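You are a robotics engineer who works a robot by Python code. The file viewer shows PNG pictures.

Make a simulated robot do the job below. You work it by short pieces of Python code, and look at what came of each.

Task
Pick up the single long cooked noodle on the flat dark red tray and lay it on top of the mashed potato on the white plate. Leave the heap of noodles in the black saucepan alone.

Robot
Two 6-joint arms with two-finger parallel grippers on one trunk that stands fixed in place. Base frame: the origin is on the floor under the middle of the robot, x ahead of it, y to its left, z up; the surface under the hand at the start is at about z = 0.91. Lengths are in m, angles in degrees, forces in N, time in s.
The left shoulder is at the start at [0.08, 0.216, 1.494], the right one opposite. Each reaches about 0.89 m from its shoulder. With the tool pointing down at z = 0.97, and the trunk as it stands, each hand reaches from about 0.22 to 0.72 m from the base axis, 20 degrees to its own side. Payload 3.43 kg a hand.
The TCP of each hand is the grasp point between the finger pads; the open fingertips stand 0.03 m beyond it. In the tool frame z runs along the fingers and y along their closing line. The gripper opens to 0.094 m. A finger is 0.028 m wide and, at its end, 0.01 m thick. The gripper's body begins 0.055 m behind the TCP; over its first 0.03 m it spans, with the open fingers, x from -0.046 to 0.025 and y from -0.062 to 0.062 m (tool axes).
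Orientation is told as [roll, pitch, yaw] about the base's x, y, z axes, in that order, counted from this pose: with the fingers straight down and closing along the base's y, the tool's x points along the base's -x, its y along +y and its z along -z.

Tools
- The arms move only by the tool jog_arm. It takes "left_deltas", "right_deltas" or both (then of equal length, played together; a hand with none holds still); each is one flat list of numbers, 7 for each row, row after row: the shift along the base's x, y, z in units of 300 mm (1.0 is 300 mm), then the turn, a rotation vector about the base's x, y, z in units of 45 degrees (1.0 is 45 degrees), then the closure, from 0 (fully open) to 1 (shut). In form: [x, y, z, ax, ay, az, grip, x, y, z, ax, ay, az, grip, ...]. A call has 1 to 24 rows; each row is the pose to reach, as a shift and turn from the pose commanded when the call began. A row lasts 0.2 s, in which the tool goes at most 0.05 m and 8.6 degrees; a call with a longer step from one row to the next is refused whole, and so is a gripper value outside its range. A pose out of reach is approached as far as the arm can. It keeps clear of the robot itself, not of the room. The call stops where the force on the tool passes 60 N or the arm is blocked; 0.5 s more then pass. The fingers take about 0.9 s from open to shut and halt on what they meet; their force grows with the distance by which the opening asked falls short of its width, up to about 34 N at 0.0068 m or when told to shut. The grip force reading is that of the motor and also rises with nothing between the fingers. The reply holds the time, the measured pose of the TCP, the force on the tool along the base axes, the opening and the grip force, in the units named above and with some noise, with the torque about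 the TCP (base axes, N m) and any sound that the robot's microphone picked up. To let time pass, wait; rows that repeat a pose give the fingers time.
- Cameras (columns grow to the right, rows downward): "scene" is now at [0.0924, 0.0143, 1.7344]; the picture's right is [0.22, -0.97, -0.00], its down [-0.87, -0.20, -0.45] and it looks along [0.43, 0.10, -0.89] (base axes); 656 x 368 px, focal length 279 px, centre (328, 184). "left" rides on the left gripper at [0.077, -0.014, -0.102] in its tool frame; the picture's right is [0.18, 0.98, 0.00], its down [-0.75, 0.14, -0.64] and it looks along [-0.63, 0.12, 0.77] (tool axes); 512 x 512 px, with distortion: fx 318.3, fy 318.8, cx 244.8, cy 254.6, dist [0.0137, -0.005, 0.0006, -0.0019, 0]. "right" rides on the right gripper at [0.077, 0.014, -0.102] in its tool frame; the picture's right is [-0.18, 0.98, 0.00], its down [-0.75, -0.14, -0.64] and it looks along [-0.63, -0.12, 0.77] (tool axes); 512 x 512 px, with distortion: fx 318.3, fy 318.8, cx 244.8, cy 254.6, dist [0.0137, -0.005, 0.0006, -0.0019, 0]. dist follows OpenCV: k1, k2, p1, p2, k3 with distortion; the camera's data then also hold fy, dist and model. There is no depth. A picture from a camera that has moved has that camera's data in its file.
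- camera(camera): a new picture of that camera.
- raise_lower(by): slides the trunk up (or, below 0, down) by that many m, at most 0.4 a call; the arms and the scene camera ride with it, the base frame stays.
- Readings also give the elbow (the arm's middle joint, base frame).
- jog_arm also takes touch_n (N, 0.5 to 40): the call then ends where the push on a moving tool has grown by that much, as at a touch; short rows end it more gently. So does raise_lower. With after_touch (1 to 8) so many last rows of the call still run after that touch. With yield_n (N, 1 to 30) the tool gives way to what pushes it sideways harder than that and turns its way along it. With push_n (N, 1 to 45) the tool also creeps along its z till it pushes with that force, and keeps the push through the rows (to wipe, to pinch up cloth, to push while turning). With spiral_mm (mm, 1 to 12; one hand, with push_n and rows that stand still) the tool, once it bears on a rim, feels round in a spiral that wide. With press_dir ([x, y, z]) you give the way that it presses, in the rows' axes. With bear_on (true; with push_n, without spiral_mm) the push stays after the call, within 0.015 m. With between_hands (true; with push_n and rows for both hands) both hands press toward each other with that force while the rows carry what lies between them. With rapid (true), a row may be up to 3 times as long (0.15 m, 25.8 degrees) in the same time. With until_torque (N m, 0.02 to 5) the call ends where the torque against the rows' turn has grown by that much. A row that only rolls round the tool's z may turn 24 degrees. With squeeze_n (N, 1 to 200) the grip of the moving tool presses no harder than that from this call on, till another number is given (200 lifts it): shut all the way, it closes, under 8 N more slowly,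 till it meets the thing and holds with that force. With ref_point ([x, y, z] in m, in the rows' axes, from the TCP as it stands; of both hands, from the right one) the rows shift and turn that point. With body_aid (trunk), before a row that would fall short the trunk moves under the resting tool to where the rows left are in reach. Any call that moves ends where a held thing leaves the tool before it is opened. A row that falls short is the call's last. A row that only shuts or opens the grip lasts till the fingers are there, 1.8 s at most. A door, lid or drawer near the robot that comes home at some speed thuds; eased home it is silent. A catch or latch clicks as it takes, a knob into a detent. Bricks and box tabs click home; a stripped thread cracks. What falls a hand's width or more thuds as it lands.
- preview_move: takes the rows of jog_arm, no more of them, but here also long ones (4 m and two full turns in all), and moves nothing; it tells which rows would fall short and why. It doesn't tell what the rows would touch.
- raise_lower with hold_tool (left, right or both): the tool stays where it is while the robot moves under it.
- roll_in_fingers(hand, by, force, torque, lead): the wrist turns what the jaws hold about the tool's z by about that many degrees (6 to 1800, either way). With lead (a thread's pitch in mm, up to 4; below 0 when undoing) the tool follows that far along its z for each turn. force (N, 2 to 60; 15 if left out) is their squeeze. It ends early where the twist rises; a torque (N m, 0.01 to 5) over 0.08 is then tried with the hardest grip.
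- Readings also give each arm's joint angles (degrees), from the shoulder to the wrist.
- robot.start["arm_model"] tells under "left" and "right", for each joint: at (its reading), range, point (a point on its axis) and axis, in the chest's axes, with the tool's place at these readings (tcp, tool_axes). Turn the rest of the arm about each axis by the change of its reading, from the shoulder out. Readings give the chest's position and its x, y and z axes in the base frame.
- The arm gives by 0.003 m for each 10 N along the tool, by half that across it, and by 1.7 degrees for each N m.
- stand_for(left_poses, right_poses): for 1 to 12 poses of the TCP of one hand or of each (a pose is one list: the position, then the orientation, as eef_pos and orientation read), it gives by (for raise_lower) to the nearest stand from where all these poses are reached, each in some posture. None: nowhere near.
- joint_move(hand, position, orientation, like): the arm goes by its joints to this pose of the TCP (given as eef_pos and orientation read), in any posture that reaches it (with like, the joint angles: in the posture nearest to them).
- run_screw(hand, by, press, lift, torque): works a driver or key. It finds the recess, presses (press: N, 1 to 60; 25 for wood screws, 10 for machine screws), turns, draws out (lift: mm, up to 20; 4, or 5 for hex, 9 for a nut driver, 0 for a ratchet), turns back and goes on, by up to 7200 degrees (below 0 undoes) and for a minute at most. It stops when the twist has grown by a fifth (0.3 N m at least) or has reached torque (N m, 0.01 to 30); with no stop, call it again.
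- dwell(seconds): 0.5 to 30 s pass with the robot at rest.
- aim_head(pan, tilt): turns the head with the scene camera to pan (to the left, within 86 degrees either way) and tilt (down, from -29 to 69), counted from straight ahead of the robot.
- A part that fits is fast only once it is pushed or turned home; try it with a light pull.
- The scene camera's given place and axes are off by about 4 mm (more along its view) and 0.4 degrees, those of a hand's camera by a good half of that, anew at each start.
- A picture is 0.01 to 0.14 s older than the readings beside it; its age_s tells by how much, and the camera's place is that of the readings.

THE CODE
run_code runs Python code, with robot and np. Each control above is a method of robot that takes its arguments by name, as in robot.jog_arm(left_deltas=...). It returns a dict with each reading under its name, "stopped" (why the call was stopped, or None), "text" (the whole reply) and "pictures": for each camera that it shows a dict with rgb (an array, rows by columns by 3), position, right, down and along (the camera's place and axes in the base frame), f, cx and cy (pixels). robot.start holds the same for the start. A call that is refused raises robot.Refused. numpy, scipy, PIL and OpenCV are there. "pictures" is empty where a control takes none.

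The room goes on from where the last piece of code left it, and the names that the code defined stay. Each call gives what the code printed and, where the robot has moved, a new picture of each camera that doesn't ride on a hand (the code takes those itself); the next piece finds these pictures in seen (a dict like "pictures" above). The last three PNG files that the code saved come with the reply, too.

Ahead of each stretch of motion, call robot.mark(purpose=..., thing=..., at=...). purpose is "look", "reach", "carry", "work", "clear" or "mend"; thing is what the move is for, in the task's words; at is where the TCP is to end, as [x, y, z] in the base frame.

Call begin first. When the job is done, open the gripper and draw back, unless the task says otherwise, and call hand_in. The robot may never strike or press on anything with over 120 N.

Request:
begin()

```text
The code runs in /workdir/runs/start0.
clock: 0.0
left_eef_pos: [0.6831, 0.2149, 1.153]
left_orientation: [0.0, 0.0, 0.0]
left_wrist_force: [0.1, 0.0, 0.3]
left_ft_torque: [-0.01, 0.02, -0.03]
left_grip_width: 0.094
left_grasp_force: 0.0
left_joint angles: [0.0, 47.7, 0.0, 63.7, 0.0, -111.4, 0.0]
left_elbow: [0.3728, 0.2176, 1.2782]
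right_eef_pos: [0.5839, -0.1334, 1.0909]
right_orientation: [0.1, 0.1, 0.0]
right_wrist_force: [-0.5, -0.6, 0.4]
right_ft_torque: [-0.01, 0.01, 0.02]
right_grip_width: 0.094
right_grasp_force: 0.0
right_joint angles: [-9.3, 28.9, 0.0, 86.3, 0.0, -115.1, 9.3]
right_elbow: [0.2847, -0.1838, 1.1948]
trunk travel left (down, up): [-0.826, 0.014]
chest position: [0.0022, 0.0011, 1.4943]
chest axes: [[1.0, 0.0002, -0.0003], [-0.0002, 1.0, 0.0], [0.0003, 0.0, 1.0]]
head pan, tilt: [12.9, 63.5]
at 0 s; pictures: scene
```

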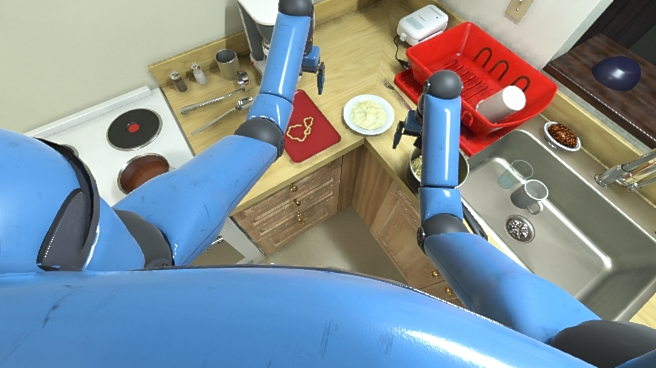

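```python
from PIL import Image
import cv2
print(robot.start.keys())
print(robot.start['arm_model'])
P={}
for c in ['scene','left','right']:
    r=robot.camera(camera=c)
    p=r['pictures'][c]; P[c]=p
    print(c,{k:v for k,v in p.items() if k!='rgb'})
im=Image.fromarray(P['scene']['rgb']).crop((240,50,440,190)).resize((1200,840),Image.BICUBIC); im.save('s.png')
Image.fromarray(P['left']['rgb']).resize((1024,1024),Image.BICUBIC).save('l.png')
Image.fromarray(P['right']['rgb']).resize((1024,1024),Image.BICUBIC).save('r.png')
```

```text
dict_keys(['stopped', 'text', 'clock', 'left_eef_pos', 'left_orientation', 'left_wrist_force', 'left_ft_torque', 'left_grip_width', 'left_grasp_force', 'left_joint angles', 'left_elbow', 'right_eef_pos', 'right_orientation', 'right_wrist_force', 'right_ft_torque', 'right_grip_width', 'right_grasp_force', 'right_joint angles', 'right_elbow', 'trunk travel left (down, up)', 'chest position', 'chest axes', 'head pan, tilt', 'pictures', 'arm_model'])
{'left': {'at': [0.01, 47.68, 0.0, 63.73, 0.01, -111.42, 0.03], 'range': [[-107.0, 107.0], [-66.0, 124.0], [0.0, 0.0], [2.0, 147.0], [-164.0, 164.0], [-115.0, 115.0], [-172.0, 172.0]], 'point': [[0.0795, 0.2156, 0.1021], [0.0795, 0.2156, 0.0002], [0.1599, 0.2156, -0.0729], [0.3725, 0.2156, -0.2163], [0.4806, 0.2157, -0.2137], [0.6816, 0.2157, -0.1348], [0.6816, 0.2157, -0.2048]], 'axis': [[-0.0003, 0.0, 1.0], [0.0001, -1.0, 0.0], [0.0, 0.0, 0.0], [0.0001, -1.0, 0.0], [-0.9309, -0.0001, -0.3653], [0.0001, -1.0, 0.0002], [-0.0002, 0.0002, 1.0]], 'slides': [False, False, False, False, False, False, False], 'tcp': [0.6817, 0.2157, -0.3398], 'tool_axes': [[-1.0, -0.0006, -0.0002], [-0.0006, 1.0, -0.0002], [0.0002, -0.0002, -1.0]]}, 'right': {'at': [-9.27, 28.86, 0.0, 86.27, 0.0, -115.13, 9.26], 'range':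 [[-107.0, 107.0], [-66.0, 124.0], [0.0, 0.0], [2.0, 147.0], [-164.0, 164.0], [-115.0, 115.0], [-172.0, 172.0]], 'point': [[0.0795, -0.2157, 0.1021], [0.0795, -0.2157, 0.0002], [0.1314, -0.2072, -0.095], [0.2843, -0.1823, -0.2993], [0.3906, -0.1649, -0.2896], [0.5835, -0.1334, -0.1978], [0.5835, -0.1334, -0.2678]], 'axis': [[0.0003, 0.0, -1.0], [0.161, -0.9869, 0.0], [0.0, 0.0, 0.0], [0.161, -0.9869, 0.0], [0.8934, 0.1458, 0.425], [0.161, -0.987, 0.0001], [0.0003, 0.0, -1.0]], 'slides': [False, False, False, False, False, False, False], 'tcp': [0.5836, -0.1334, -0.4028], 'tool_axes': [[-1.0, -0.0002, -0.0003], [-0.0002, 1.0, 0.0], [0.0003, 0.0, -1.0]]}}
scene {'position': array([0.0924, 0.0143, 1.7344]), 'right': array([ 2.243e-01, -9.745e-01, -1.000e-04]), 'down': array([-0.872 , -0.2007, -0.4464]), 'along': array([ 0.435 ,  0.1002, -0.8948]), 'f': 278.7, 'cx': 328.0, 'cy': 184.0, 'age_s': 0.039}
left {'position': array([0.6047, 0.2014, 1.2549]), 'right': array([-1.841e-01,  9.829e-01, -3.000e-04]), 'down': array([0.7535, 0.1414, 0.6421]), 'along': array([ 0.6312,  0.118 , -0.7666]), 'f': 318.3, 'cx': 244.8, 'cy': 254.6, 'fy': 318.8, 'dist': array([ 0.0137, -0.005 ,  0.0006, -0.0019,  0.    ]), 'model': 'radial', 'age_s': 0.029}
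right {'position': array([ 0.5071, -0.1198,  1.1949]), 'right': array([0.1839, 0.983 , 0.    ]), 'down': array([ 0.7544, -0.1411,  0.641 ]), 'along': array([ 0.63  , -0.1178, -0.7676]), 'f': 318.3, 'cx': 244.8, 'cy': 254.6, 'fy': 318.8, 'dist': array([ 0.0137, -0.005 ,  0.0006, -0.0019,  0.    ]), 'model': 'radial', 'age_s': 0.022}
at 0 s; pictures: s.png, l.png, r.png
```

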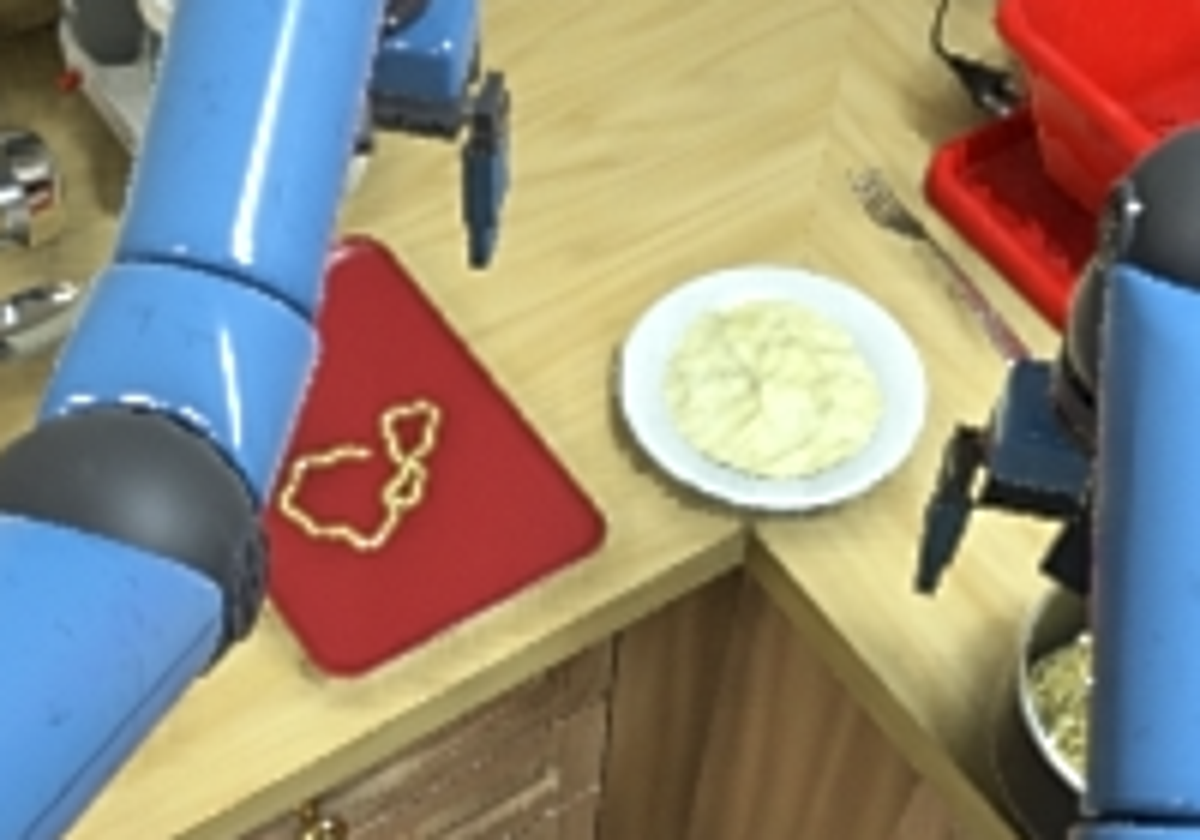

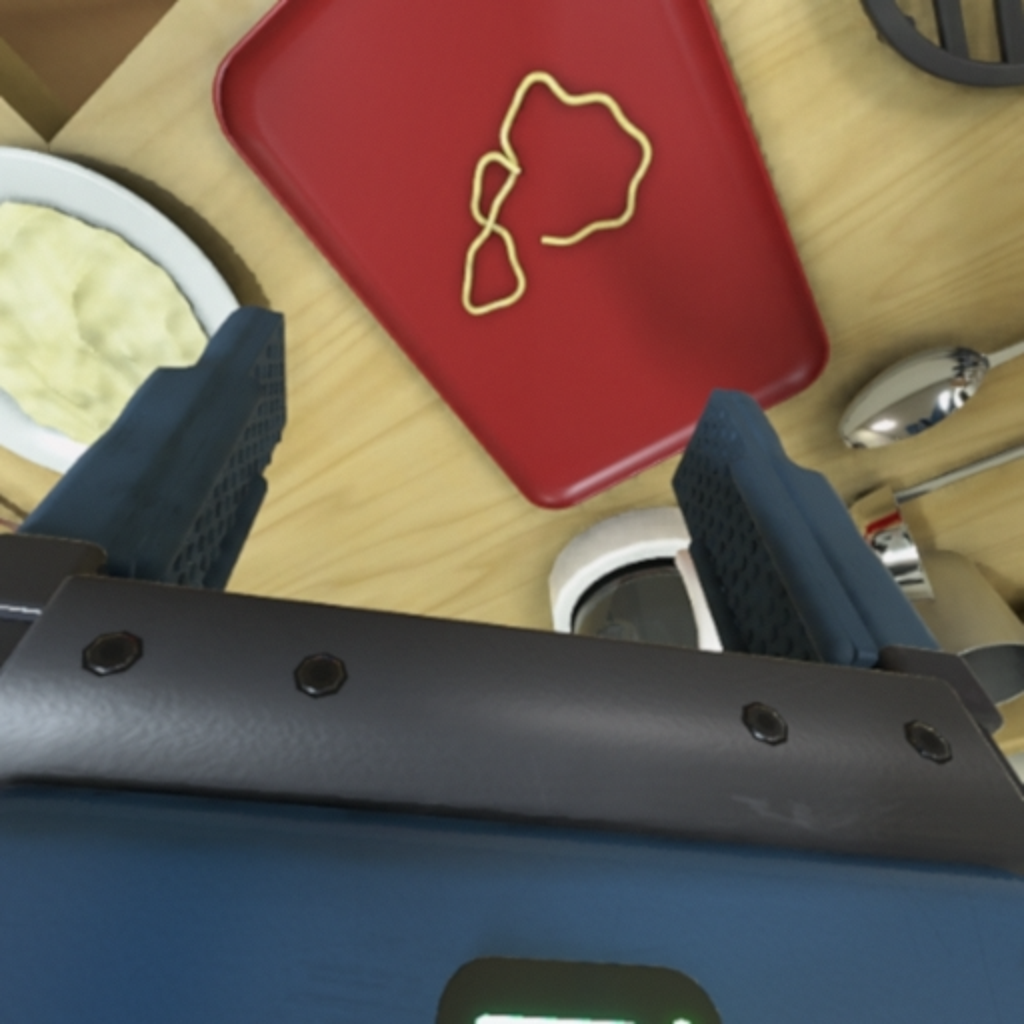

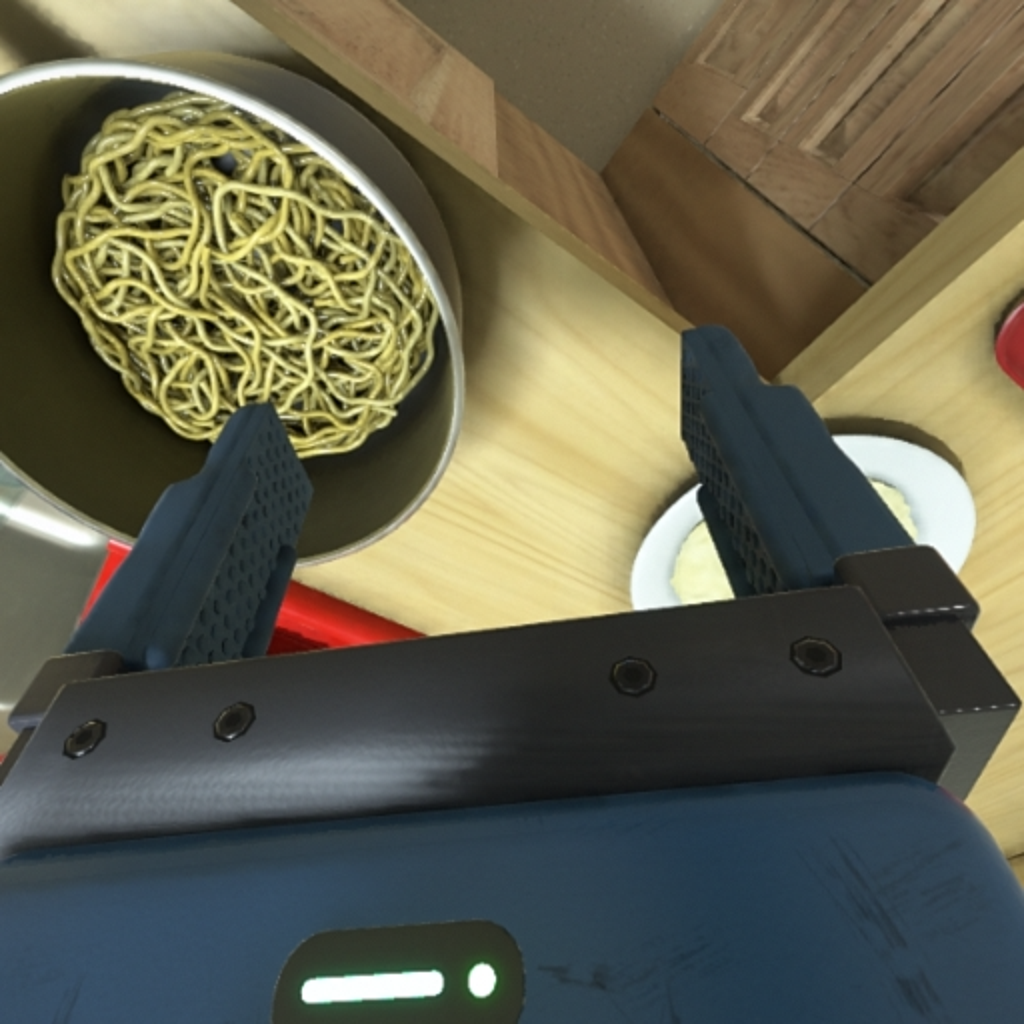

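```python
def ray(p,u,v):
    if 'dist' in p:
        K=np.array([[p['f'],0,p['cx']],[0,p['fy'],p['cy']],[0,0,1]])
        x,y=cv2.undistortPoints(np.array([[[u,v]]],float),K,np.array(p['dist']))[0,0]
    else:
        x,y=(u-p['cx'])/p['f'],(v-p['cy'])/p['f']
    d=np.array(p['along'])+x*np.array(p['right'])+y*np.array(p['down'])
    return np.array(p['position']),d/np.linalg.norm(d)
def onz(p,u,v,z):
    o,d=ray(p,u,v); return o+d*(z-o[2])/d[2]
def proj(p,X):
    X=np.atleast_2d(X)-p['position']
    c=np.stack([X@p['right'],X@p['down'],X@p['along']],1)
    if 'dist' in p:
        K=np.array([[p['f'],0,p['cx']],[0,p['fy'],p['cy']],[0,0,1]])
        return cv2.projectPoints(c,np.zeros(3),np.zeros(3),K,np.array(p['dist']))[0][:,0]
    return c[:,:2]/c[:,2:]*p['f']+[p['cx'],p['cy']]
def tri(*rs):
    A=np.zeros((3,3));b=np.zeros(3)
    for o,d in rs:
        M=np.eye(3)-np.outer(d,d);A+=M;b+=M@o
    X=np.linalg.solve(A,b)
    return X,[float(np.linalg.norm(np.cross(X-o,d))) for o,d in rs]
S=lambda u,v:ray(P['scene'],240+(u+.5)/6-.5,50+(v+.5)/6-.5)
L=lambda u,v:ray(P['left'],(u+.5)/2-.5,(v+.5)/2-.5)
R=lambda u,v:ray(P['right'],(u+.5)/2-.5,(v+.5)/2-.5)
print('end',tri(S(370,452),L(543,240)))
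print('far',tri(S(430,404),L(472,311)))
print('near',tri(S(366,546),L(538,76)))
print('left',tri(S(284,503),L(648,152)))
print('corner',tri(S(748,525),L(50,143)))
print('tray corner',tri(S(606,530),L(213,95)))
Image.fromarray(P['left']['rgb']).crop((210,20,350,175)).resize((980,1085),Image.BICUBIC).save('l.png')
for z in [.92,.93,.94,.95]:
    print(z,[ (lambda o,d:(o+d*(z-o[2])/d[2]).round(3)[:2])(*S(u,v)) for u,v in [(620,390),(927,390),(770,265),(778,510),(665,390),(882,390),(770,300),(778,478)]])
```

```text
end (array([0.69765377, 0.24929773, 0.92650485]), [0.003741656882447049, 0.0037416568824469435])
far (array([0.73434452, 0.22035079, 0.93724702]), [0.004391993569794743, 0.004391993569794767])
near (array([0.63246511, 0.23268872, 0.9243971 ]), [0.004943222030859589, 0.004943222030859623])
left (array([0.65274434, 0.28993005, 0.92053148]), [0.004517437471033148, 0.004517437471033309])
corner (array([0.6972855 , 0.01993743, 0.92679144]), [0.002771917344385015, 0.0027719173443850973])
tray corner (array([0.66206327, 0.09878555, 0.94362573]), [0.002381633385047446, 0.0023816333850473184])
0.92 [array([0.783, 0.116]), array([ 0.825, -0.07 ]), array([0.906, 0.042]), array([0.714, 0.006]), array([0.789, 0.089]), array([ 0.819, -0.042]), array([0.876, 0.037]), array([0.738, 0.01 ])]
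0.93 [array([0.774, 0.115]), array([ 0.816, -0.069]), array([0.896, 0.042]), array([0.707, 0.006]), array([0.78 , 0.088]), array([ 0.81 , -0.042]), array([0.867, 0.037]), array([0.73, 0.01])]
0.94 [array([0.766, 0.114]), array([ 0.807, -0.068]), array([0.886, 0.041]), array([0.699, 0.006]), array([0.772, 0.087]), array([ 0.801, -0.041]), array([0.857, 0.037]), array([0.722, 0.01 ])]
0.95 [array([0.757, 0.112]), array([ 0.798, -0.067]), array([0.876, 0.041]), array([0.691, 0.006]), array([0.763, 0.086]), array([ 0.792, -0.04 ]), array([0.848, 0.036]), array([0.714, 0.01 ])]
at 0 s; pictures: l.png
```

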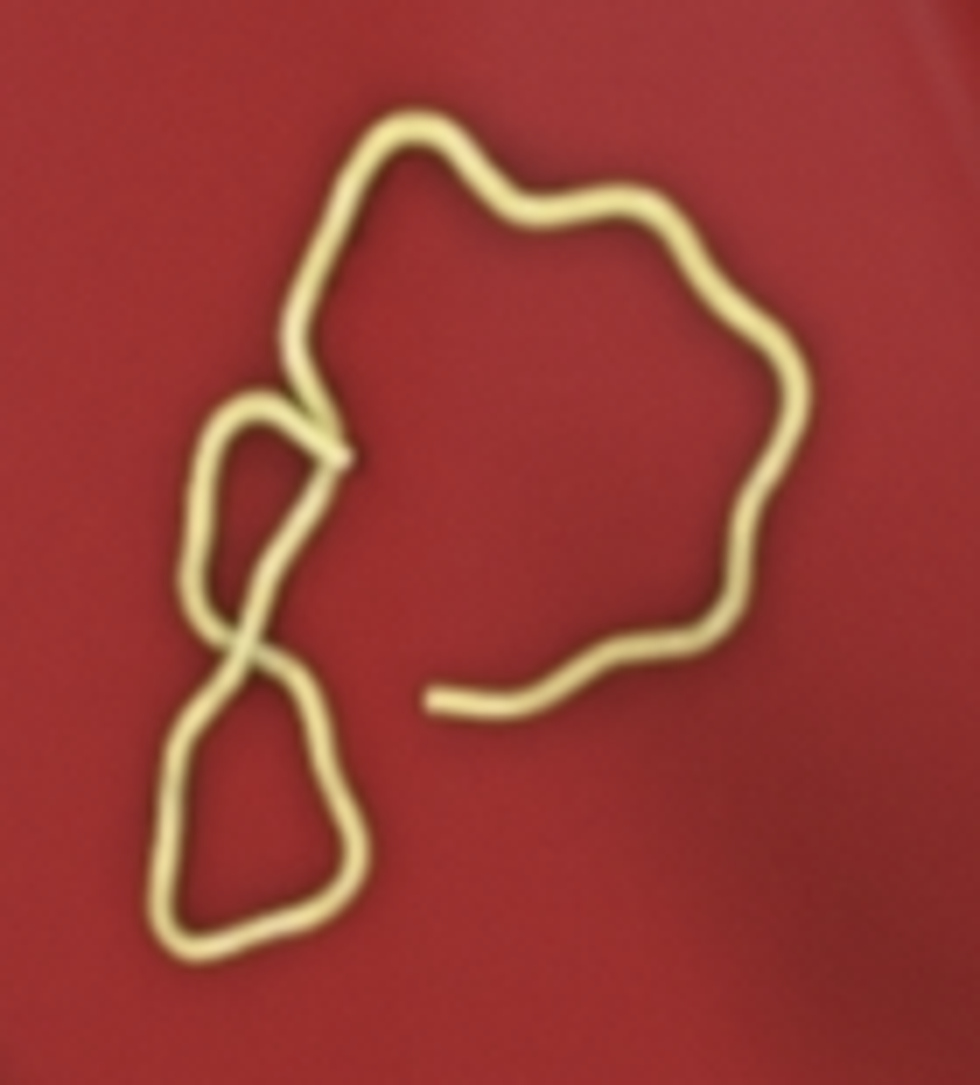

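```python
pts=[(428,700),(510,709),(560,685),(615,652),(700,641),(738,600),(745,520),(780,450),(798,395),(780,345),(720,295),(665,215),(625,198),(535,214),(490,185),(445,133),(410,125),(370,150),(330,235),(293,325),(305,385),(335,445),(320,500),(270,570),(240,660),(180,745),(168,830),(160,910),(190,950),(250,935),(330,905),(358,855),(330,770),(300,680),(250,648),(205,620),(190,580),(200,500),(215,430),(255,402),(300,425),(350,462)]
def Lc(u,v,z=0.918): return onz(P['left'],210+(u+.5)/7-.5,20+(v+.5)/7-.5,z)
N=np.array([Lc(*q) for q in pts]); s=np.r_[0,np.cumsum(np.linalg.norm(np.diff(N,axis=0),axis=1))]
for q,n,ss in zip(pts,N,s): print(q,n.round(4),round(ss,3))
print('thick',np.linalg.norm(Lc(157,830)-Lc(181,830)))
def top(p,x0,x1,y0,y1,z,res=0.0005):
    xs=np.arange(x1,x0,-res); ys=np.arange(y1,y0,-res)
    X,Y=np.meshgrid(xs,ys,indexing='ij')
    uv=proj(p,np.stack([X.ravel(),Y.ravel(),np.full(X.size,z)],1)).astype(np.float32)
    return cv2.remap(p['rgb'],uv[:,0].reshape(X.shape),uv[:,1].reshape(X.shape),cv2.INTER_CUBIC)
for c in P: Image.fromarray(top(P[c],0.5,1.0,-0.12,0.42,0.92,0.0006)).save(c+'_top.png')
```

```text
(428, 700) [0.7012 0.2463 0.918 ] 0.0
(510, 709) [0.7002 0.2584 0.918 ] 0.012
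(560, 685) [0.6957 0.2646 0.918 ] 0.02
(615, 652) [0.6898 0.2712 0.918 ] 0.029
(700, 641) [0.6862 0.2827 0.918 ] 0.041
(738, 600) [0.6799 0.2863 0.918 ] 0.048
(745, 520) [0.6699 0.2839 0.918 ] 0.058
(780, 450) [0.6607 0.2857 0.918 ] 0.068
(798, 395) [0.6539 0.2859 0.918 ] 0.074
(780, 345) [0.6488 0.2815 0.918 ] 0.081
(720, 295) [0.6448 0.2719 0.918 ] 0.091
(665, 215) [0.6377 0.2622 0.918 ] 0.104
(625, 198) [0.6369 0.2566 0.918 ] 0.109
(535, 214) [0.6407 0.2458 0.918 ] 0.121
(490, 185) [0.6387 0.2394 0.918 ] 0.127
(445, 133) [0.6345 0.2324 0.918 ] 0.135
(410, 125) [0.6345 0.2279 0.918 ] 0.14
(370, 150) [0.6379 0.2236 0.918 ] 0.146
(330, 235) [0.6478 0.2205 0.918 ] 0.156
(293, 325) [0.6585 0.2178 0.918 ] 0.167
(305, 385) [0.665  0.2207 0.918 ] 0.174
(335, 445) [0.6713 0.2261 0.918 ] 0.182
(320, 500) [0.6783 0.2255 0.918 ] 0.189
(270, 570) [0.6883 0.2204 0.918 ] 0.201
(240, 660) [0.7009 0.2185 0.918 ] 0.213
(180, 745) [0.7142 0.2119 0.918 ] 0.228
(168, 830) [0.7268 0.2122 0.918 ] 0.241
(160, 910) [0.7392 0.2129 0.918 ] 0.253
(190, 950) [0.7446 0.2186 0.918 ] 0.261
(250, 935) [0.7405 0.2273 0.918 ] 0.271
(330, 905) [0.7335 0.2386 0.918 ] 0.284
(358, 855) [0.7252 0.2412 0.918 ] 0.293
(330, 770) [0.7136 0.2344 0.918 ] 0.306
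(300, 680) [0.7019 0.2275 0.918 ] 0.32
(250, 648) [0.699  0.2196 0.918 ] 0.328
(205, 620) [0.6965 0.2126 0.918 ] 0.335
(190, 580) [0.6917 0.2096 0.918 ] 0.341
(200, 500) [0.6813 0.2093 0.918 ] 0.351
(215, 430) [0.6725 0.2098 0.918 ] 0.36
(255, 402) [0.6682 0.2145 0.918 ] 0.367
(300, 425) [0.6698 0.221  0.918 ] 0.373
(350, 462) [0.6729 0.2286 0.918 ] 0.382
thick 0.003619675619314078
at 0 s; pictures: scene_top.png, left_top.png, right_top.png
```

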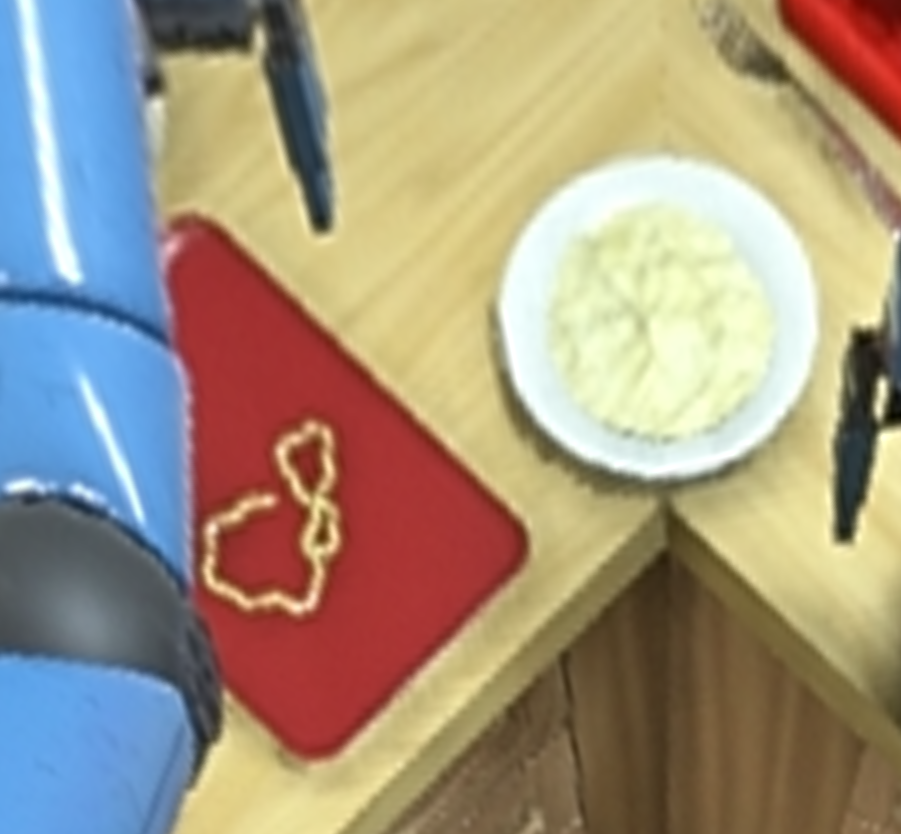

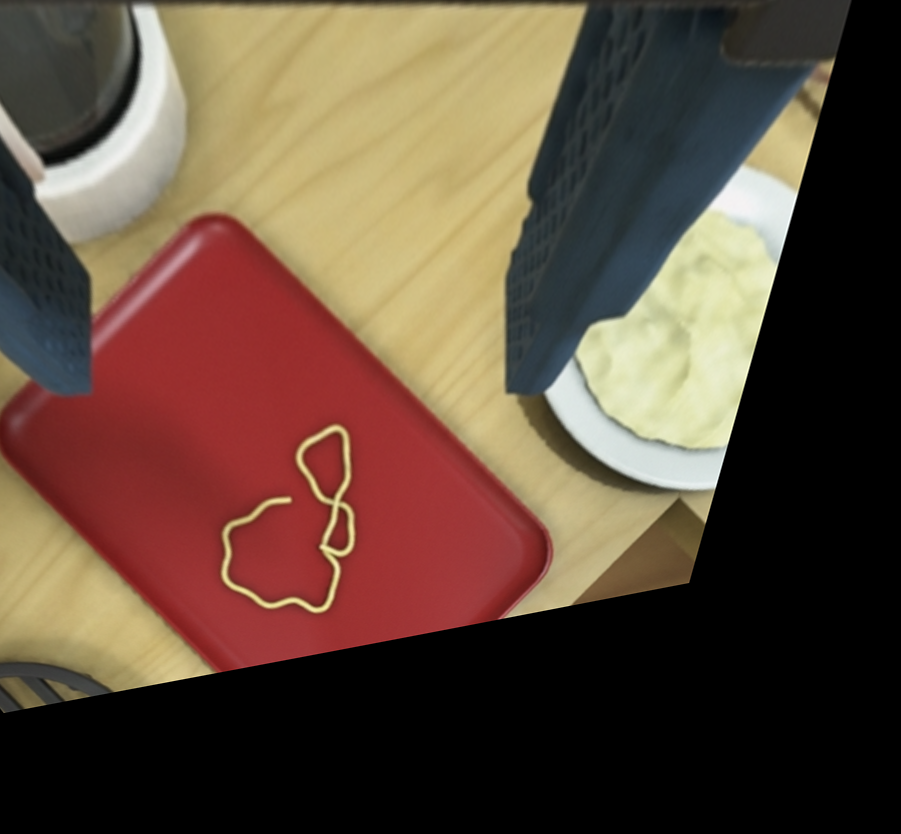

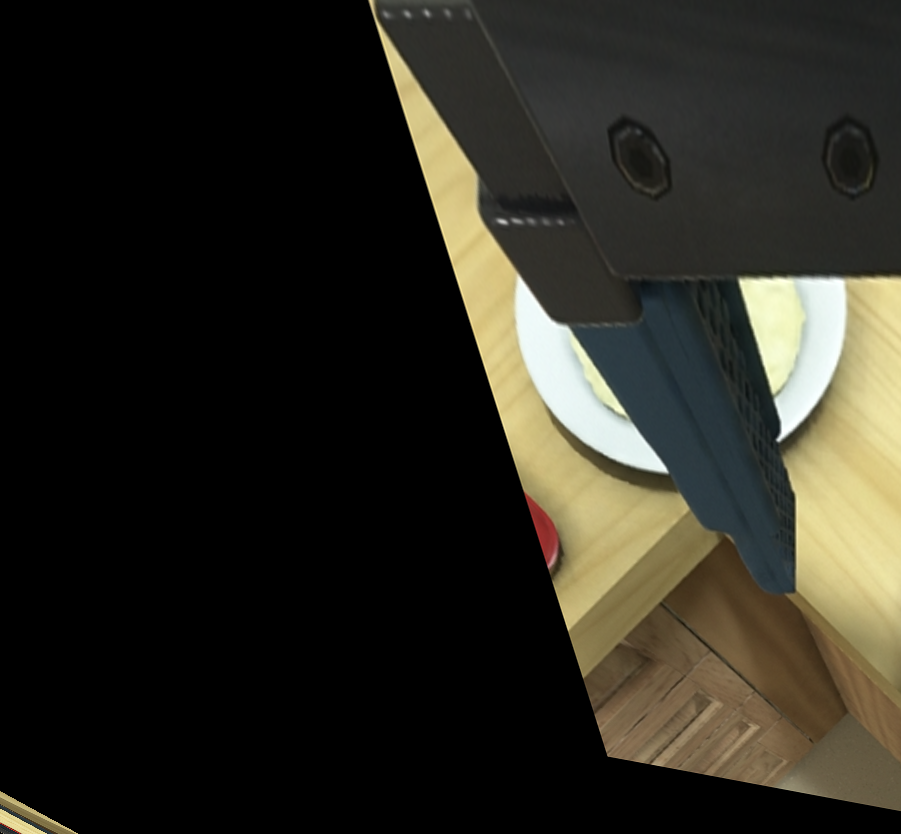

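```python
from scipy.spatial.transform import Rotation as Rot
def RO(yaw,tilt): return Rot.from_euler('xyz',[0,-tilt,yaw],degrees=True)
p0=np.array(robot.start['left_eef_pos'])
def row(p,Rr,g,pb,Rb): return list((np.array(p)-pb)/0.3)+list((Rr*Rb.inv()).as_rotvec(degrees=True)/45)+[g]
def tcp_of(tip,Rr): return np.array(tip)-Rr.apply([0,0,-0.03])
for tip,yaw,tilt in [((0.65,0.22,0.912),-16,0),((0.66,0.22,1.05),-16,10),((0.69,0.21,1.2),-16,25),((0.785,0.015,1.2),-16,35),((0.785,0.015,0.965),-16,30),((0.785,0.015,0.965),-16,35),((0.785,0.015,0.965),-16,40),((0.785,0.015,0.965),-16,45),((0.77,0.02,0.965),-16,35),((0.77,0.02,0.965),-16,40)]:
    Rr=RO(yaw,tilt)
    r=robot.preview_move(left_deltas=row(tcp_of(tip,Rr),Rr,0,p0,Rot.identity()))
    print(tip,yaw,tilt,r['text'])
im=cv2.resize(P['left']['rgb'],(1024,1024),interpolation=cv2.INTER_CUBIC)
for sy in (1,-1):
    for dx in (-.014,-0.007,0,0.007,.014):
        for dz in (-0.03,-0.015,0):
            u=proj(P['left'],p0+[dx,sy*0.047,dz])[0]*2+.5
            cv2.circle(im,(int(u[0]),int(u[1])),2,(0,255,0),-1)
Image.fromarray(im).save('l.png')
print('mash crease',tri(S(755,380),L(78,315)))
```

```text
(0.65, 0.22, 0.912) -16 0 every row is in reach
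(0.66, 0.22, 1.05) -16 10 every row is in reach
(0.69, 0.21, 1.2) -16 25 every row is in reach
(0.785, 0.015, 1.2) -16 35 every row is in reach
(0.785, 0.015, 0.965) -16 30 left hand would fall short: row 1 (row 1: the arm is stretched; short by 0.022 m and 3.0 degrees; the last pose is in reach with the trunk moved by -0.05 m; with body_aid the robot looks for a place from which the rows are in reach)
(0.785, 0.015, 0.965) -16 35 left hand would fall short: row 1 (row 1: the arm is stretched; short by 0.003 m and 0.0 degrees; another posture of the arm reaches the last pose; with body_aid the robot looks for a place from which the rows are in reach)
(0.785, 0.015, 0.965) -16 40 every row is in reach
(0.785, 0.015, 0.965) -16 45 every row is in reach
(0.77, 0.02, 0.965) -16 35 every row is in reach
(0.77, 0.02, 0.965) -16 40 every row is in reach
mash crease (array([0.76123273, 0.03538935, 0.97097435]), [0.002651523132667944, 0.0026515231326679723])
at 0 s; pictures: scene, l.png
```

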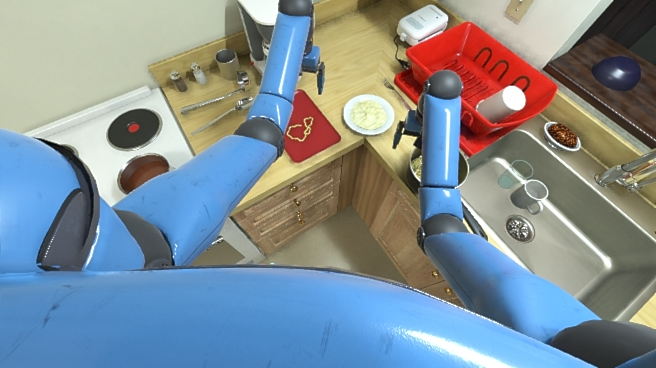

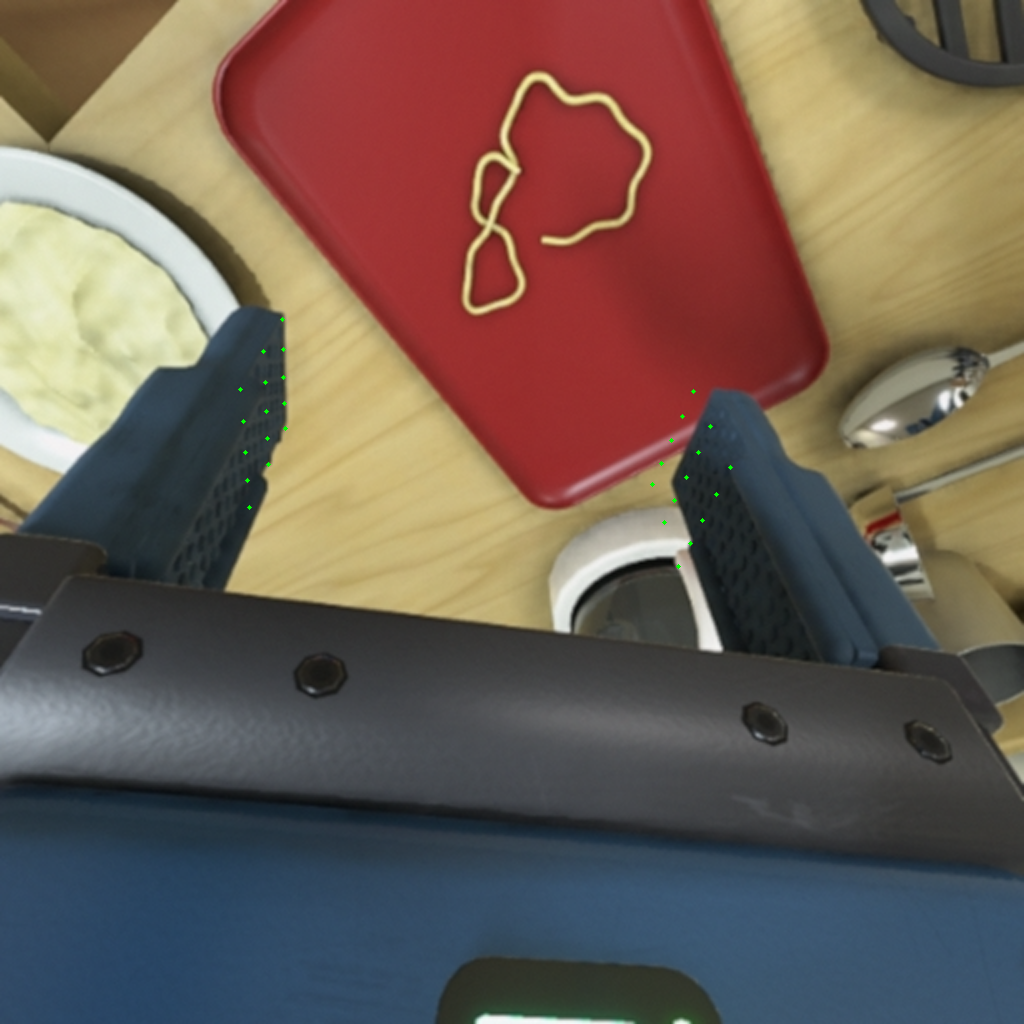

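```python
cmd={'p':p0.copy(),'R':Rot.identity(),'g':0.0}
def play(poses,**kw):
    d=[]
    for p,Rr,g in poses: d+=row(p,Rr,g,cmd['p'],cmd['R'])
    r=robot.jog_arm(left_deltas=[float(x) for x in d],**kw)
    cmd['p']=np.array(poses[-1][0],float);cmd['R']=poses[-1][1];cmd['g']=poses[-1][2]
    if r['stopped']: cmd['p']=np.array(r['left_eef_pos'])
    print(r['stopped'],{k:v for k,v in r.items() if k.startswith('left') or k in('clock','chest position')})
    return r
def line(p,Rr,g,n):
    out=[];rv=(Rr*cmd['R'].inv()).as_rotvec()
    for i in range(1,n+1):
        t=i/n;t=t*t*(3-2*t)
        out.append((cmd['p']+(np.array(p)-cmd['p'])*t,Rot.from_rotvec(rv*t)*cmd['R'],cmd['g']+(g-cmd['g'])*t))
    return out
def cam(c,name=None):
    p=robot.camera(camera=c)['pictures'][c]
    if name: Image.fromarray(p['rgb']).resize((1024,1024),Image.BICUBIC).save(name)
    return p
robot.mark(purpose='reach',thing='the single long noodle on the red tray',at=[0.650,0.220,0.946])
r=play(line([0.650,0.220,0.985],RO(-16,0),0.766,8))
L1=cam('left','l.png')
```

```text
None {'clock': 2.1, 'left_eef_pos': [0.6494, 0.221, 0.9854], 'left_orientation': [0.3, -0.2, -15.9], 'left_wrist_force': [-0.1, -0.8, -0.1], 'left_ft_torque': [0.02, 0.01, -0.02], 'left_grip_width': 0.0218, 'left_grasp_force': 0.2, 'left_joint angles': [0.5, 37.9, 0.0, 51.6, -0.2, -89.3, -16.4], 'left_elbow': [0.3305, 0.217, 1.2347], "left joints allow a turn about the tool's z of": [150.0, -180.0], 'chest position': [0.002, 0.0011, 1.4943]}
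at 2 s; pictures: scene, l.png
```

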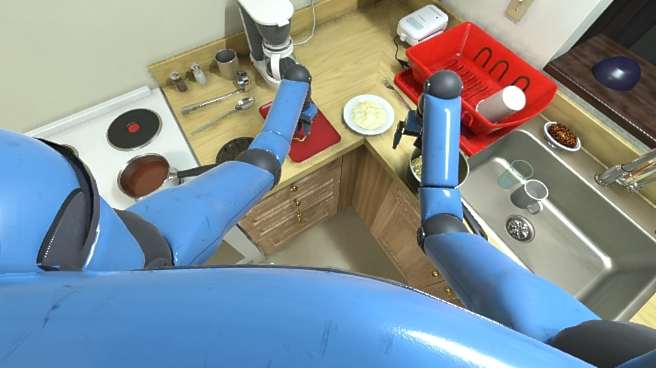

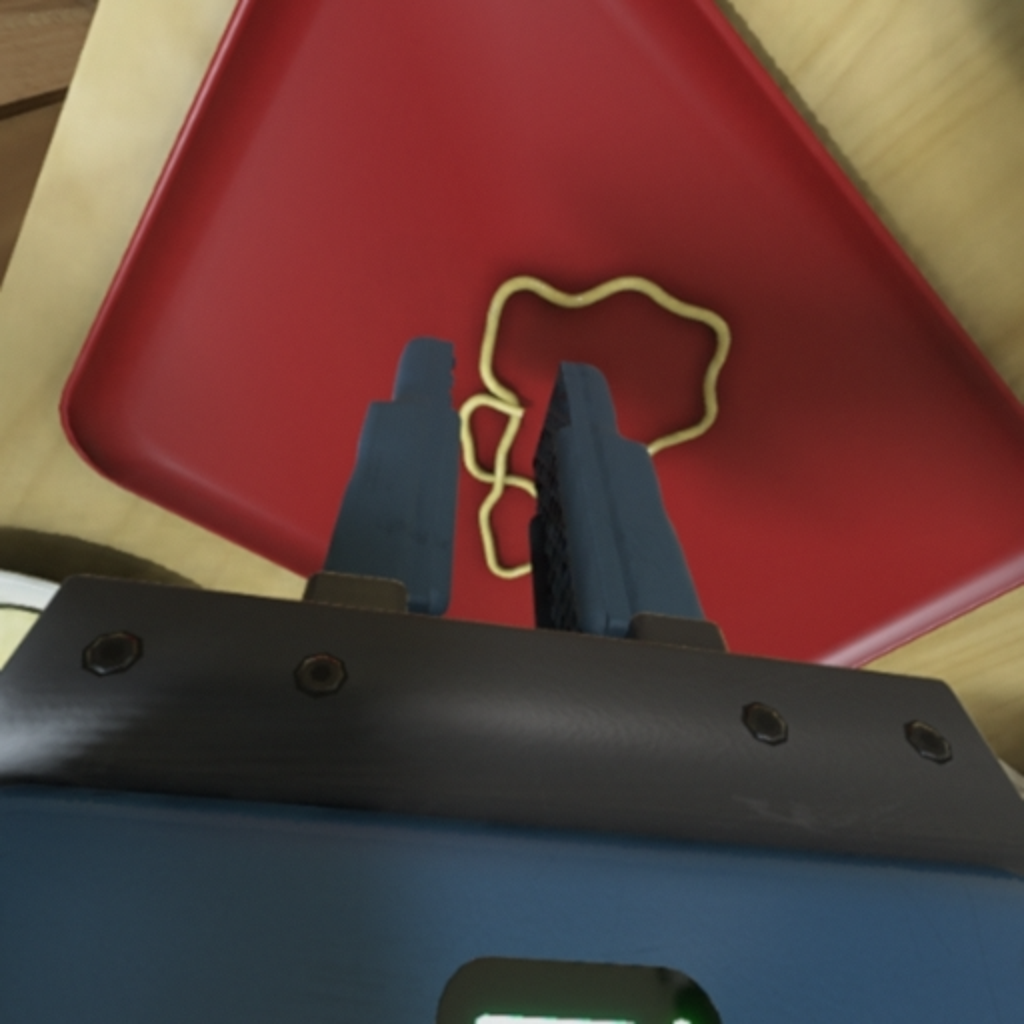

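```python
H=lambda p,u,v:ray(p,(u+.5)/2-.5,(v+.5)/2-.5)
Lz=lambda u,v:ray(P['left'],210+(u+.5)/7-.5,20+(v+.5)/7-.5)
tcp=np.array(r['left_eef_pos']);Rm=Rot.from_euler('xyz',r['left_orientation'],degrees=True)
for a,b in [((415,125),(522,283)),((535,214),(572,301)),((635,200),(638,284)),((293,335),(486,372)),((350,462),(522,412)),((255,402),(478,399)),((243,648),(499,481)),((190,950),(506,574)),((725,625),(706,424))]:
    X,e=tri(Lz(*a),H(L1,*b)); print(X.round(4),np.round(e[0],4),Rm.inv().apply(X-tcp).round(4))
# fingertip corners in tool frame
for u in [(453,343),(561,362),(412,338),(600,368),(535,455)]:
    o,d=H(L1,*u); X=o+d*(tcp[2]-.03-o[2])/d[2]; print(u,Rm.inv().apply(X-tcp).round(4))
for u in [(283,314),(286,420),(712,390),(673,482)]:
    o,d=H(P['left'],*u); X=o+d*(p0[2]-.03-o[2])/d[2]; print(u,(X-p0).round(4))
```

```text
[0.6345 0.2296 0.9195] 0.0012 [-0.0169  0.0039 -0.0659]
[0.6402 0.2445 0.9215] 0.0008 [-0.0155  0.0198 -0.0639]
[0.6361 0.2586 0.9244] 0.0017 [-0.0233  0.0322 -0.0611]
[0.6595 0.2184 0.9197] 0.0005 [ 0.0102 -0.0001 -0.0658]
[0.6719 0.2283 0.923 ] 0.0001 [ 0.0195  0.0128 -0.0625]
[0.6681 0.215  0.9197] 0.0006 [ 0.0194 -0.001  -0.0658]
[0.6984 0.2189 0.9211] 0.0004 [ 0.0475  0.011  -0.0645]
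[0.744  0.2183 0.9193] 0.0002 [ 0.0915  0.023  -0.0665]
[0.6828 0.2845 0.9209] 0.0002 [ 0.0145  0.0699 -0.0649]
(453, 343) [-0.0139 -0.0112 -0.0299]
(561, 362) [-0.0139  0.0134 -0.03  ]
(412, 338) [-0.0135 -0.0202 -0.0298]
(600, 368) [-0.014   0.0225 -0.0301]
(535, 455) [ 0.0121  0.0135 -0.0301]
(283, 314) [-0.0154 -0.0469 -0.03  ]
(286, 420) [ 0.0116 -0.0467 -0.03  ]
(712, 390) [-0.0151  0.051  -0.03  ]
(673, 482) [ 0.0121  0.052  -0.03  ]
at 2 s; pictures: none, as the robot has not moved
```

```python
robot.mark(purpose='reach',thing='the single long noodle on the red tray',at=[0.6528,0.2192,0.947])
Rg=RO(-16,0)
zs=[0.975,0.965,0.957,0.954,0.952]+list(np.arange(0.951,0.9395,-0.001))
poses=[]
for i,z in enumerate(zs):
    t=min(1,(i+1)/2)
    poses.append((np.array([0.650+0.0028*t,0.220-0.0008*t,z]),Rg,0.81))
r=play(poses,touch_n=2.5)
print(r['text'])
L2=cam('left','l.png')
```

```text
stopped in row 17 (left hand): the force on the tool changed by as much as was asked; the commanded pose now lies on the row's line, as far along as the tool got {'clock': 6.5, 'left_eef_pos': [0.6531, 0.2212, 0.9425], 'left_orientation': [0.3, -0.2, -15.9], 'left_wrist_force': [-0.1, 0.6, 1.8], 'left_ft_torque': [-0.02, -0.01, -0.02], 'left_grip_width': 0.0182, 'left_grasp_force': 0.1, 'left_joint angles': [0.4, 41.4, 0.0, 37.5, -0.2, -78.8, -16.3], 'left_elbow': [0.3479, 0.2182, 1.2467], "left joints allow a turn about the tool's z of": [150.0, -180.0], 'chest position': [0.0022, 0.0011, 1.4943]}
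clock: 6.5
left_eef_pos: [0.6531, 0.2212, 0.9425]
left_orientation: [0.3, -0.2, -15.9]
left_wrist_force: [-0.1, 0.6, 1.8]
left_ft_torque: [-0.02, -0.01, -0.02]
left_grip_width: 0.0182
left_grasp_force: 0.1
left_joint angles: [0.4, 41.4, 0.0, 37.5, -0.2, -78.8, -16.3]
left_elbow: [0.3479, 0.2182, 1.2467]
right_eef_pos: [0.5839, -0.1337, 1.0908]
right_orientation: [0.1, 0.1, 0.0]
right_wrist_force: [-0.4, 0.8, -0.7]
right_ft_torque: [0.0, 0.02, -0.01]
right_grip_width: 0.094
right_grasp_force: 0.1
right_joint angles: [-9.2, 28.9, 0.0, 86.2, 0.0, -115.1, 9.2]
right_elbow: [0.2847, -0.1838, 1.1948]
left joints allow a turn about the tool's z of: [150.0, -180.0]
trunk travel left (down, up): [-0.826, 0.014]
chest position: [0.0022, 0.0011, 1.4943]
chest axes: [[1.0, 0.0, -0.0003], [0.0, 1.0, 0.0], [0.0003, 0.0, 1.0]]
head pan, tilt: [12.9, 63.5]
stopped in row 17 (left hand): the force on the tool changed by as much as was asked; the commanded pose now lies on the row's line, as far along as the tool got
at 7 s; pictures: scene, l.png
```

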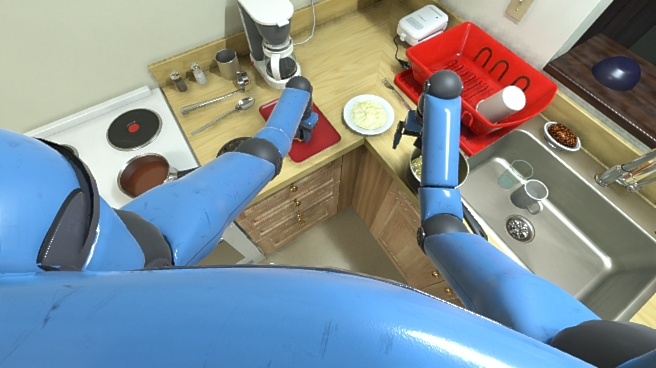

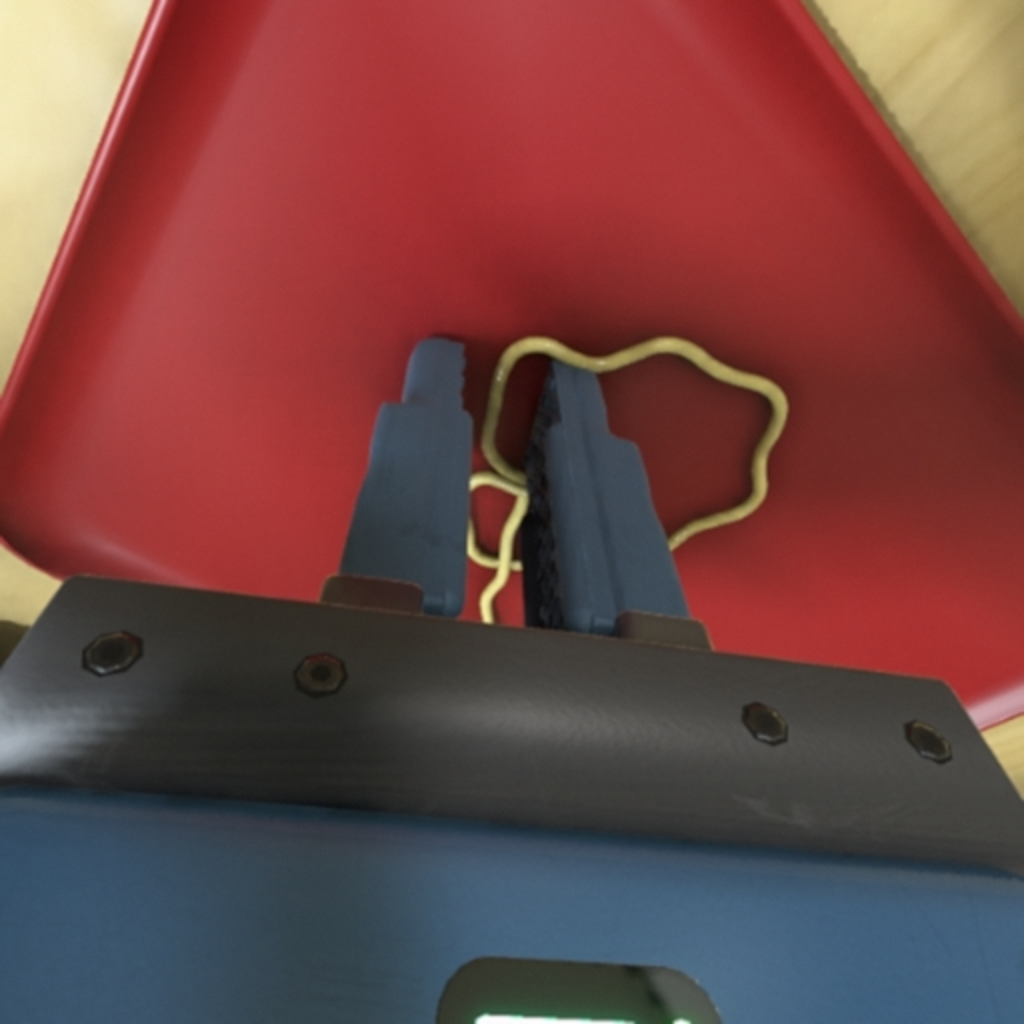

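```python
q=cmd['p']+[0,0,0.0005]
r=play([(q,Rg,1.0)]*5,squeeze_n=8)
L3=cam('left','l.png')
```

```text
None {'clock': 8.8, 'left_eef_pos': [0.6526, 0.221, 0.9428], 'left_orientation': [0.2, -0.1, -15.9], 'left_wrist_force': [-0.1, -0.4, 0.6], 'left_mean force': [-0.1, 0.1, 0.95], 'left_ft_torque': [0.03, 0.06, 0.0], 'left_grip_width': 0.0022, 'left_grasp_force': 7.1, 'left_joint angles': [0.4, 41.4, 0.0, 37.6, -0.1, -78.9, -16.3], 'left_elbow': [0.3479, 0.2182, 1.2467], "left joints allow a turn about the tool's z of": [150.0, -180.0], 'chest position': [0.002, 0.0011, 1.4943]}
at 9 s; pictures: scene, l.png
```

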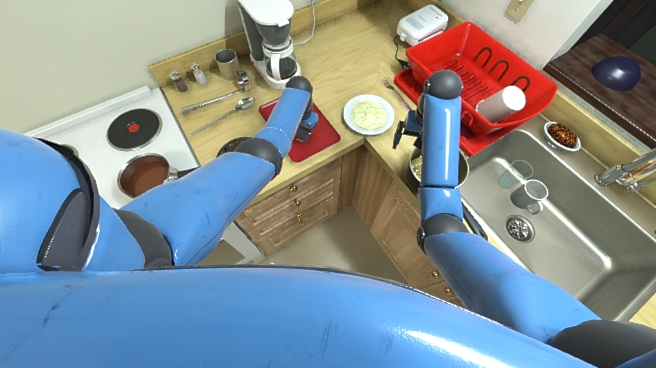

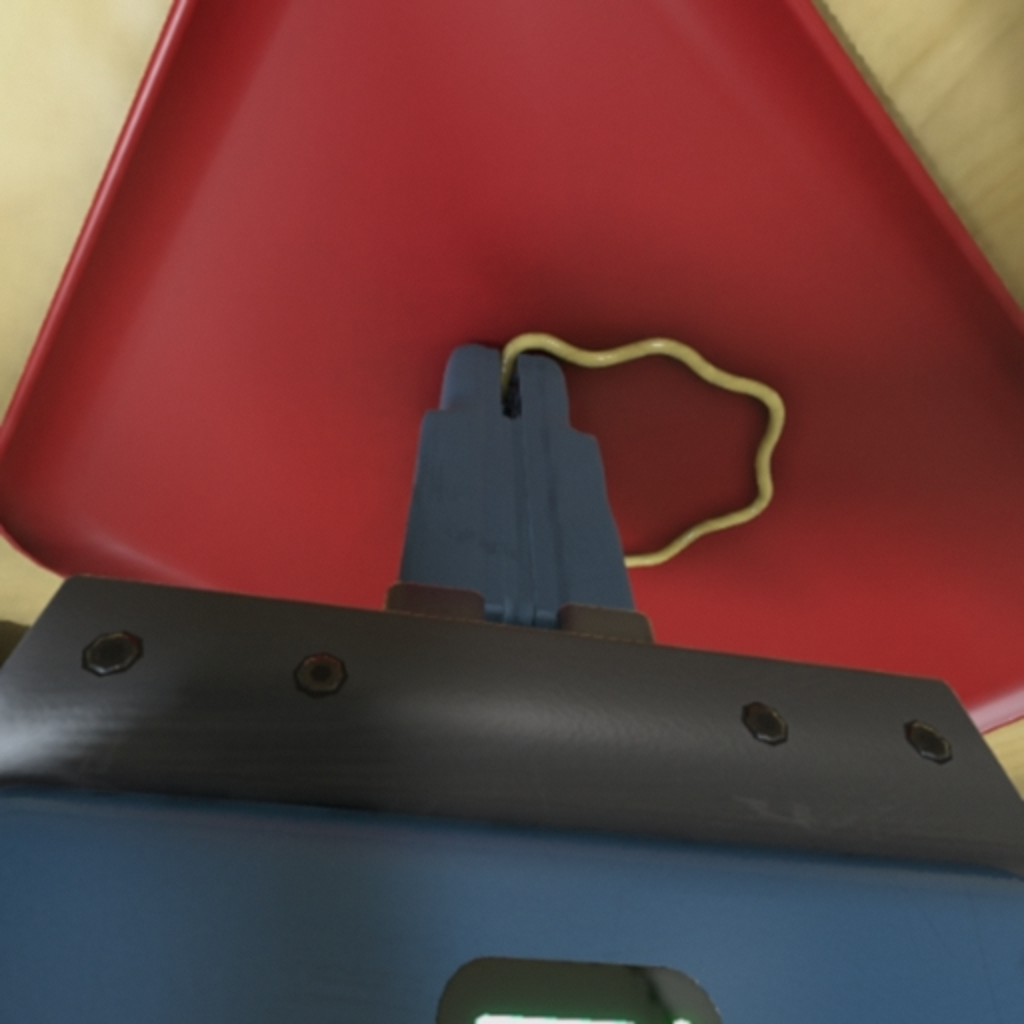

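```python
Rl=RO(-16,15); tgt=tcp_of((0.69,0.205,1.215),Rl)
poses=line(tgt,Rl,1.0,15)
def prev(poses):
    d=[]
    for p,Rr,g in poses: d+=row(p,Rr,g,cmd['p'],cmd['R'])
    t=robot.preview_move(left_deltas=[float(x) for x in d])['text']; print(t); return 'every row is in reach' in t
if prev(poses):
    robot.mark(purpose='carry',thing='the noodle, to the mashed potato on the white plate',at=[float(x) for x in tgt])
    r=play(poses)
    L4=cam('left','l.png'); R4=cam('right','r.png'); S4=cam('scene')
    Image.fromarray(S4['rgb']).crop((240,0,440,170)).resize((1200,1020),Image.BICUBIC).save('s.png')
```

```text
left hand would fall short: row 15 (row 15: joint 5 at its end (1 is at the shoulder); short by 0.005 m and 0.0 degrees; no clear posture reaches the last pose from here; it does with the tool turned by [14.0, -4.0, 4.0] degrees about the base axes; with body_aid the robot looks for a place from which the rows are in reach)
at 9 s; pictures: scene
```

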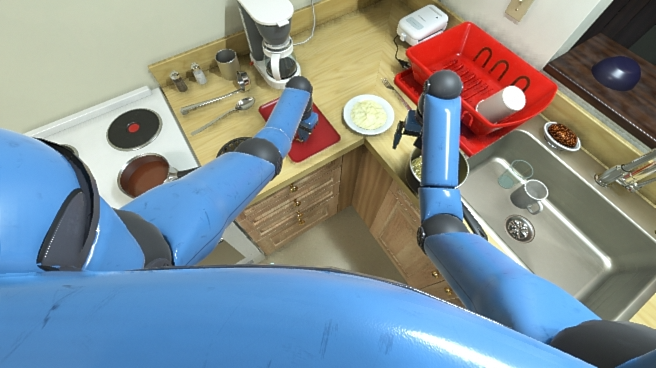

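```python
Rl=RO(-16,21); tgt=tcp_of((0.70,0.205,1.21),Rl)
poses=line(tgt,Rl,1.0,15)
if prev(poses):
    robot.mark(purpose='carry',thing='the noodle, to the mashed potato on the white plate',at=[float(x) for x in tgt])
    r=play(poses)
    L4=cam('left','l.png'); R4=cam('right','r.png'); S4=cam('scene')
    Image.fromarray(S4['rgb']).crop((240,0,440,170)).resize((1200,1020),Image.BICUBIC).save('s.png')
```

```text
every row is in reach
None {'clock': 12.2, 'left_eef_pos': [0.6887, 0.2074, 1.24], 'left_orientation': [-0.1, -21.1, -15.9], 'left_wrist_force': [0.6, 0.5, 0.4], 'left_ft_torque': [-0.05, 0.02, -0.02], 'left_grip_width': 0.0022, 'left_grasp_force': 6.8, 'left_joint angles': [1.2, 42.5, 0.0, 88.2, 6.5, -110.5, -13.7], 'left_elbow': [0.3525, 0.2213, 1.2504], "left joints allow a turn about the tool's z of": [150.0, -180.0], 'chest position': [0.0021, 0.0013, 1.4943]}
at 16 s; pictures: scene, l.png, r.png, s.png
```

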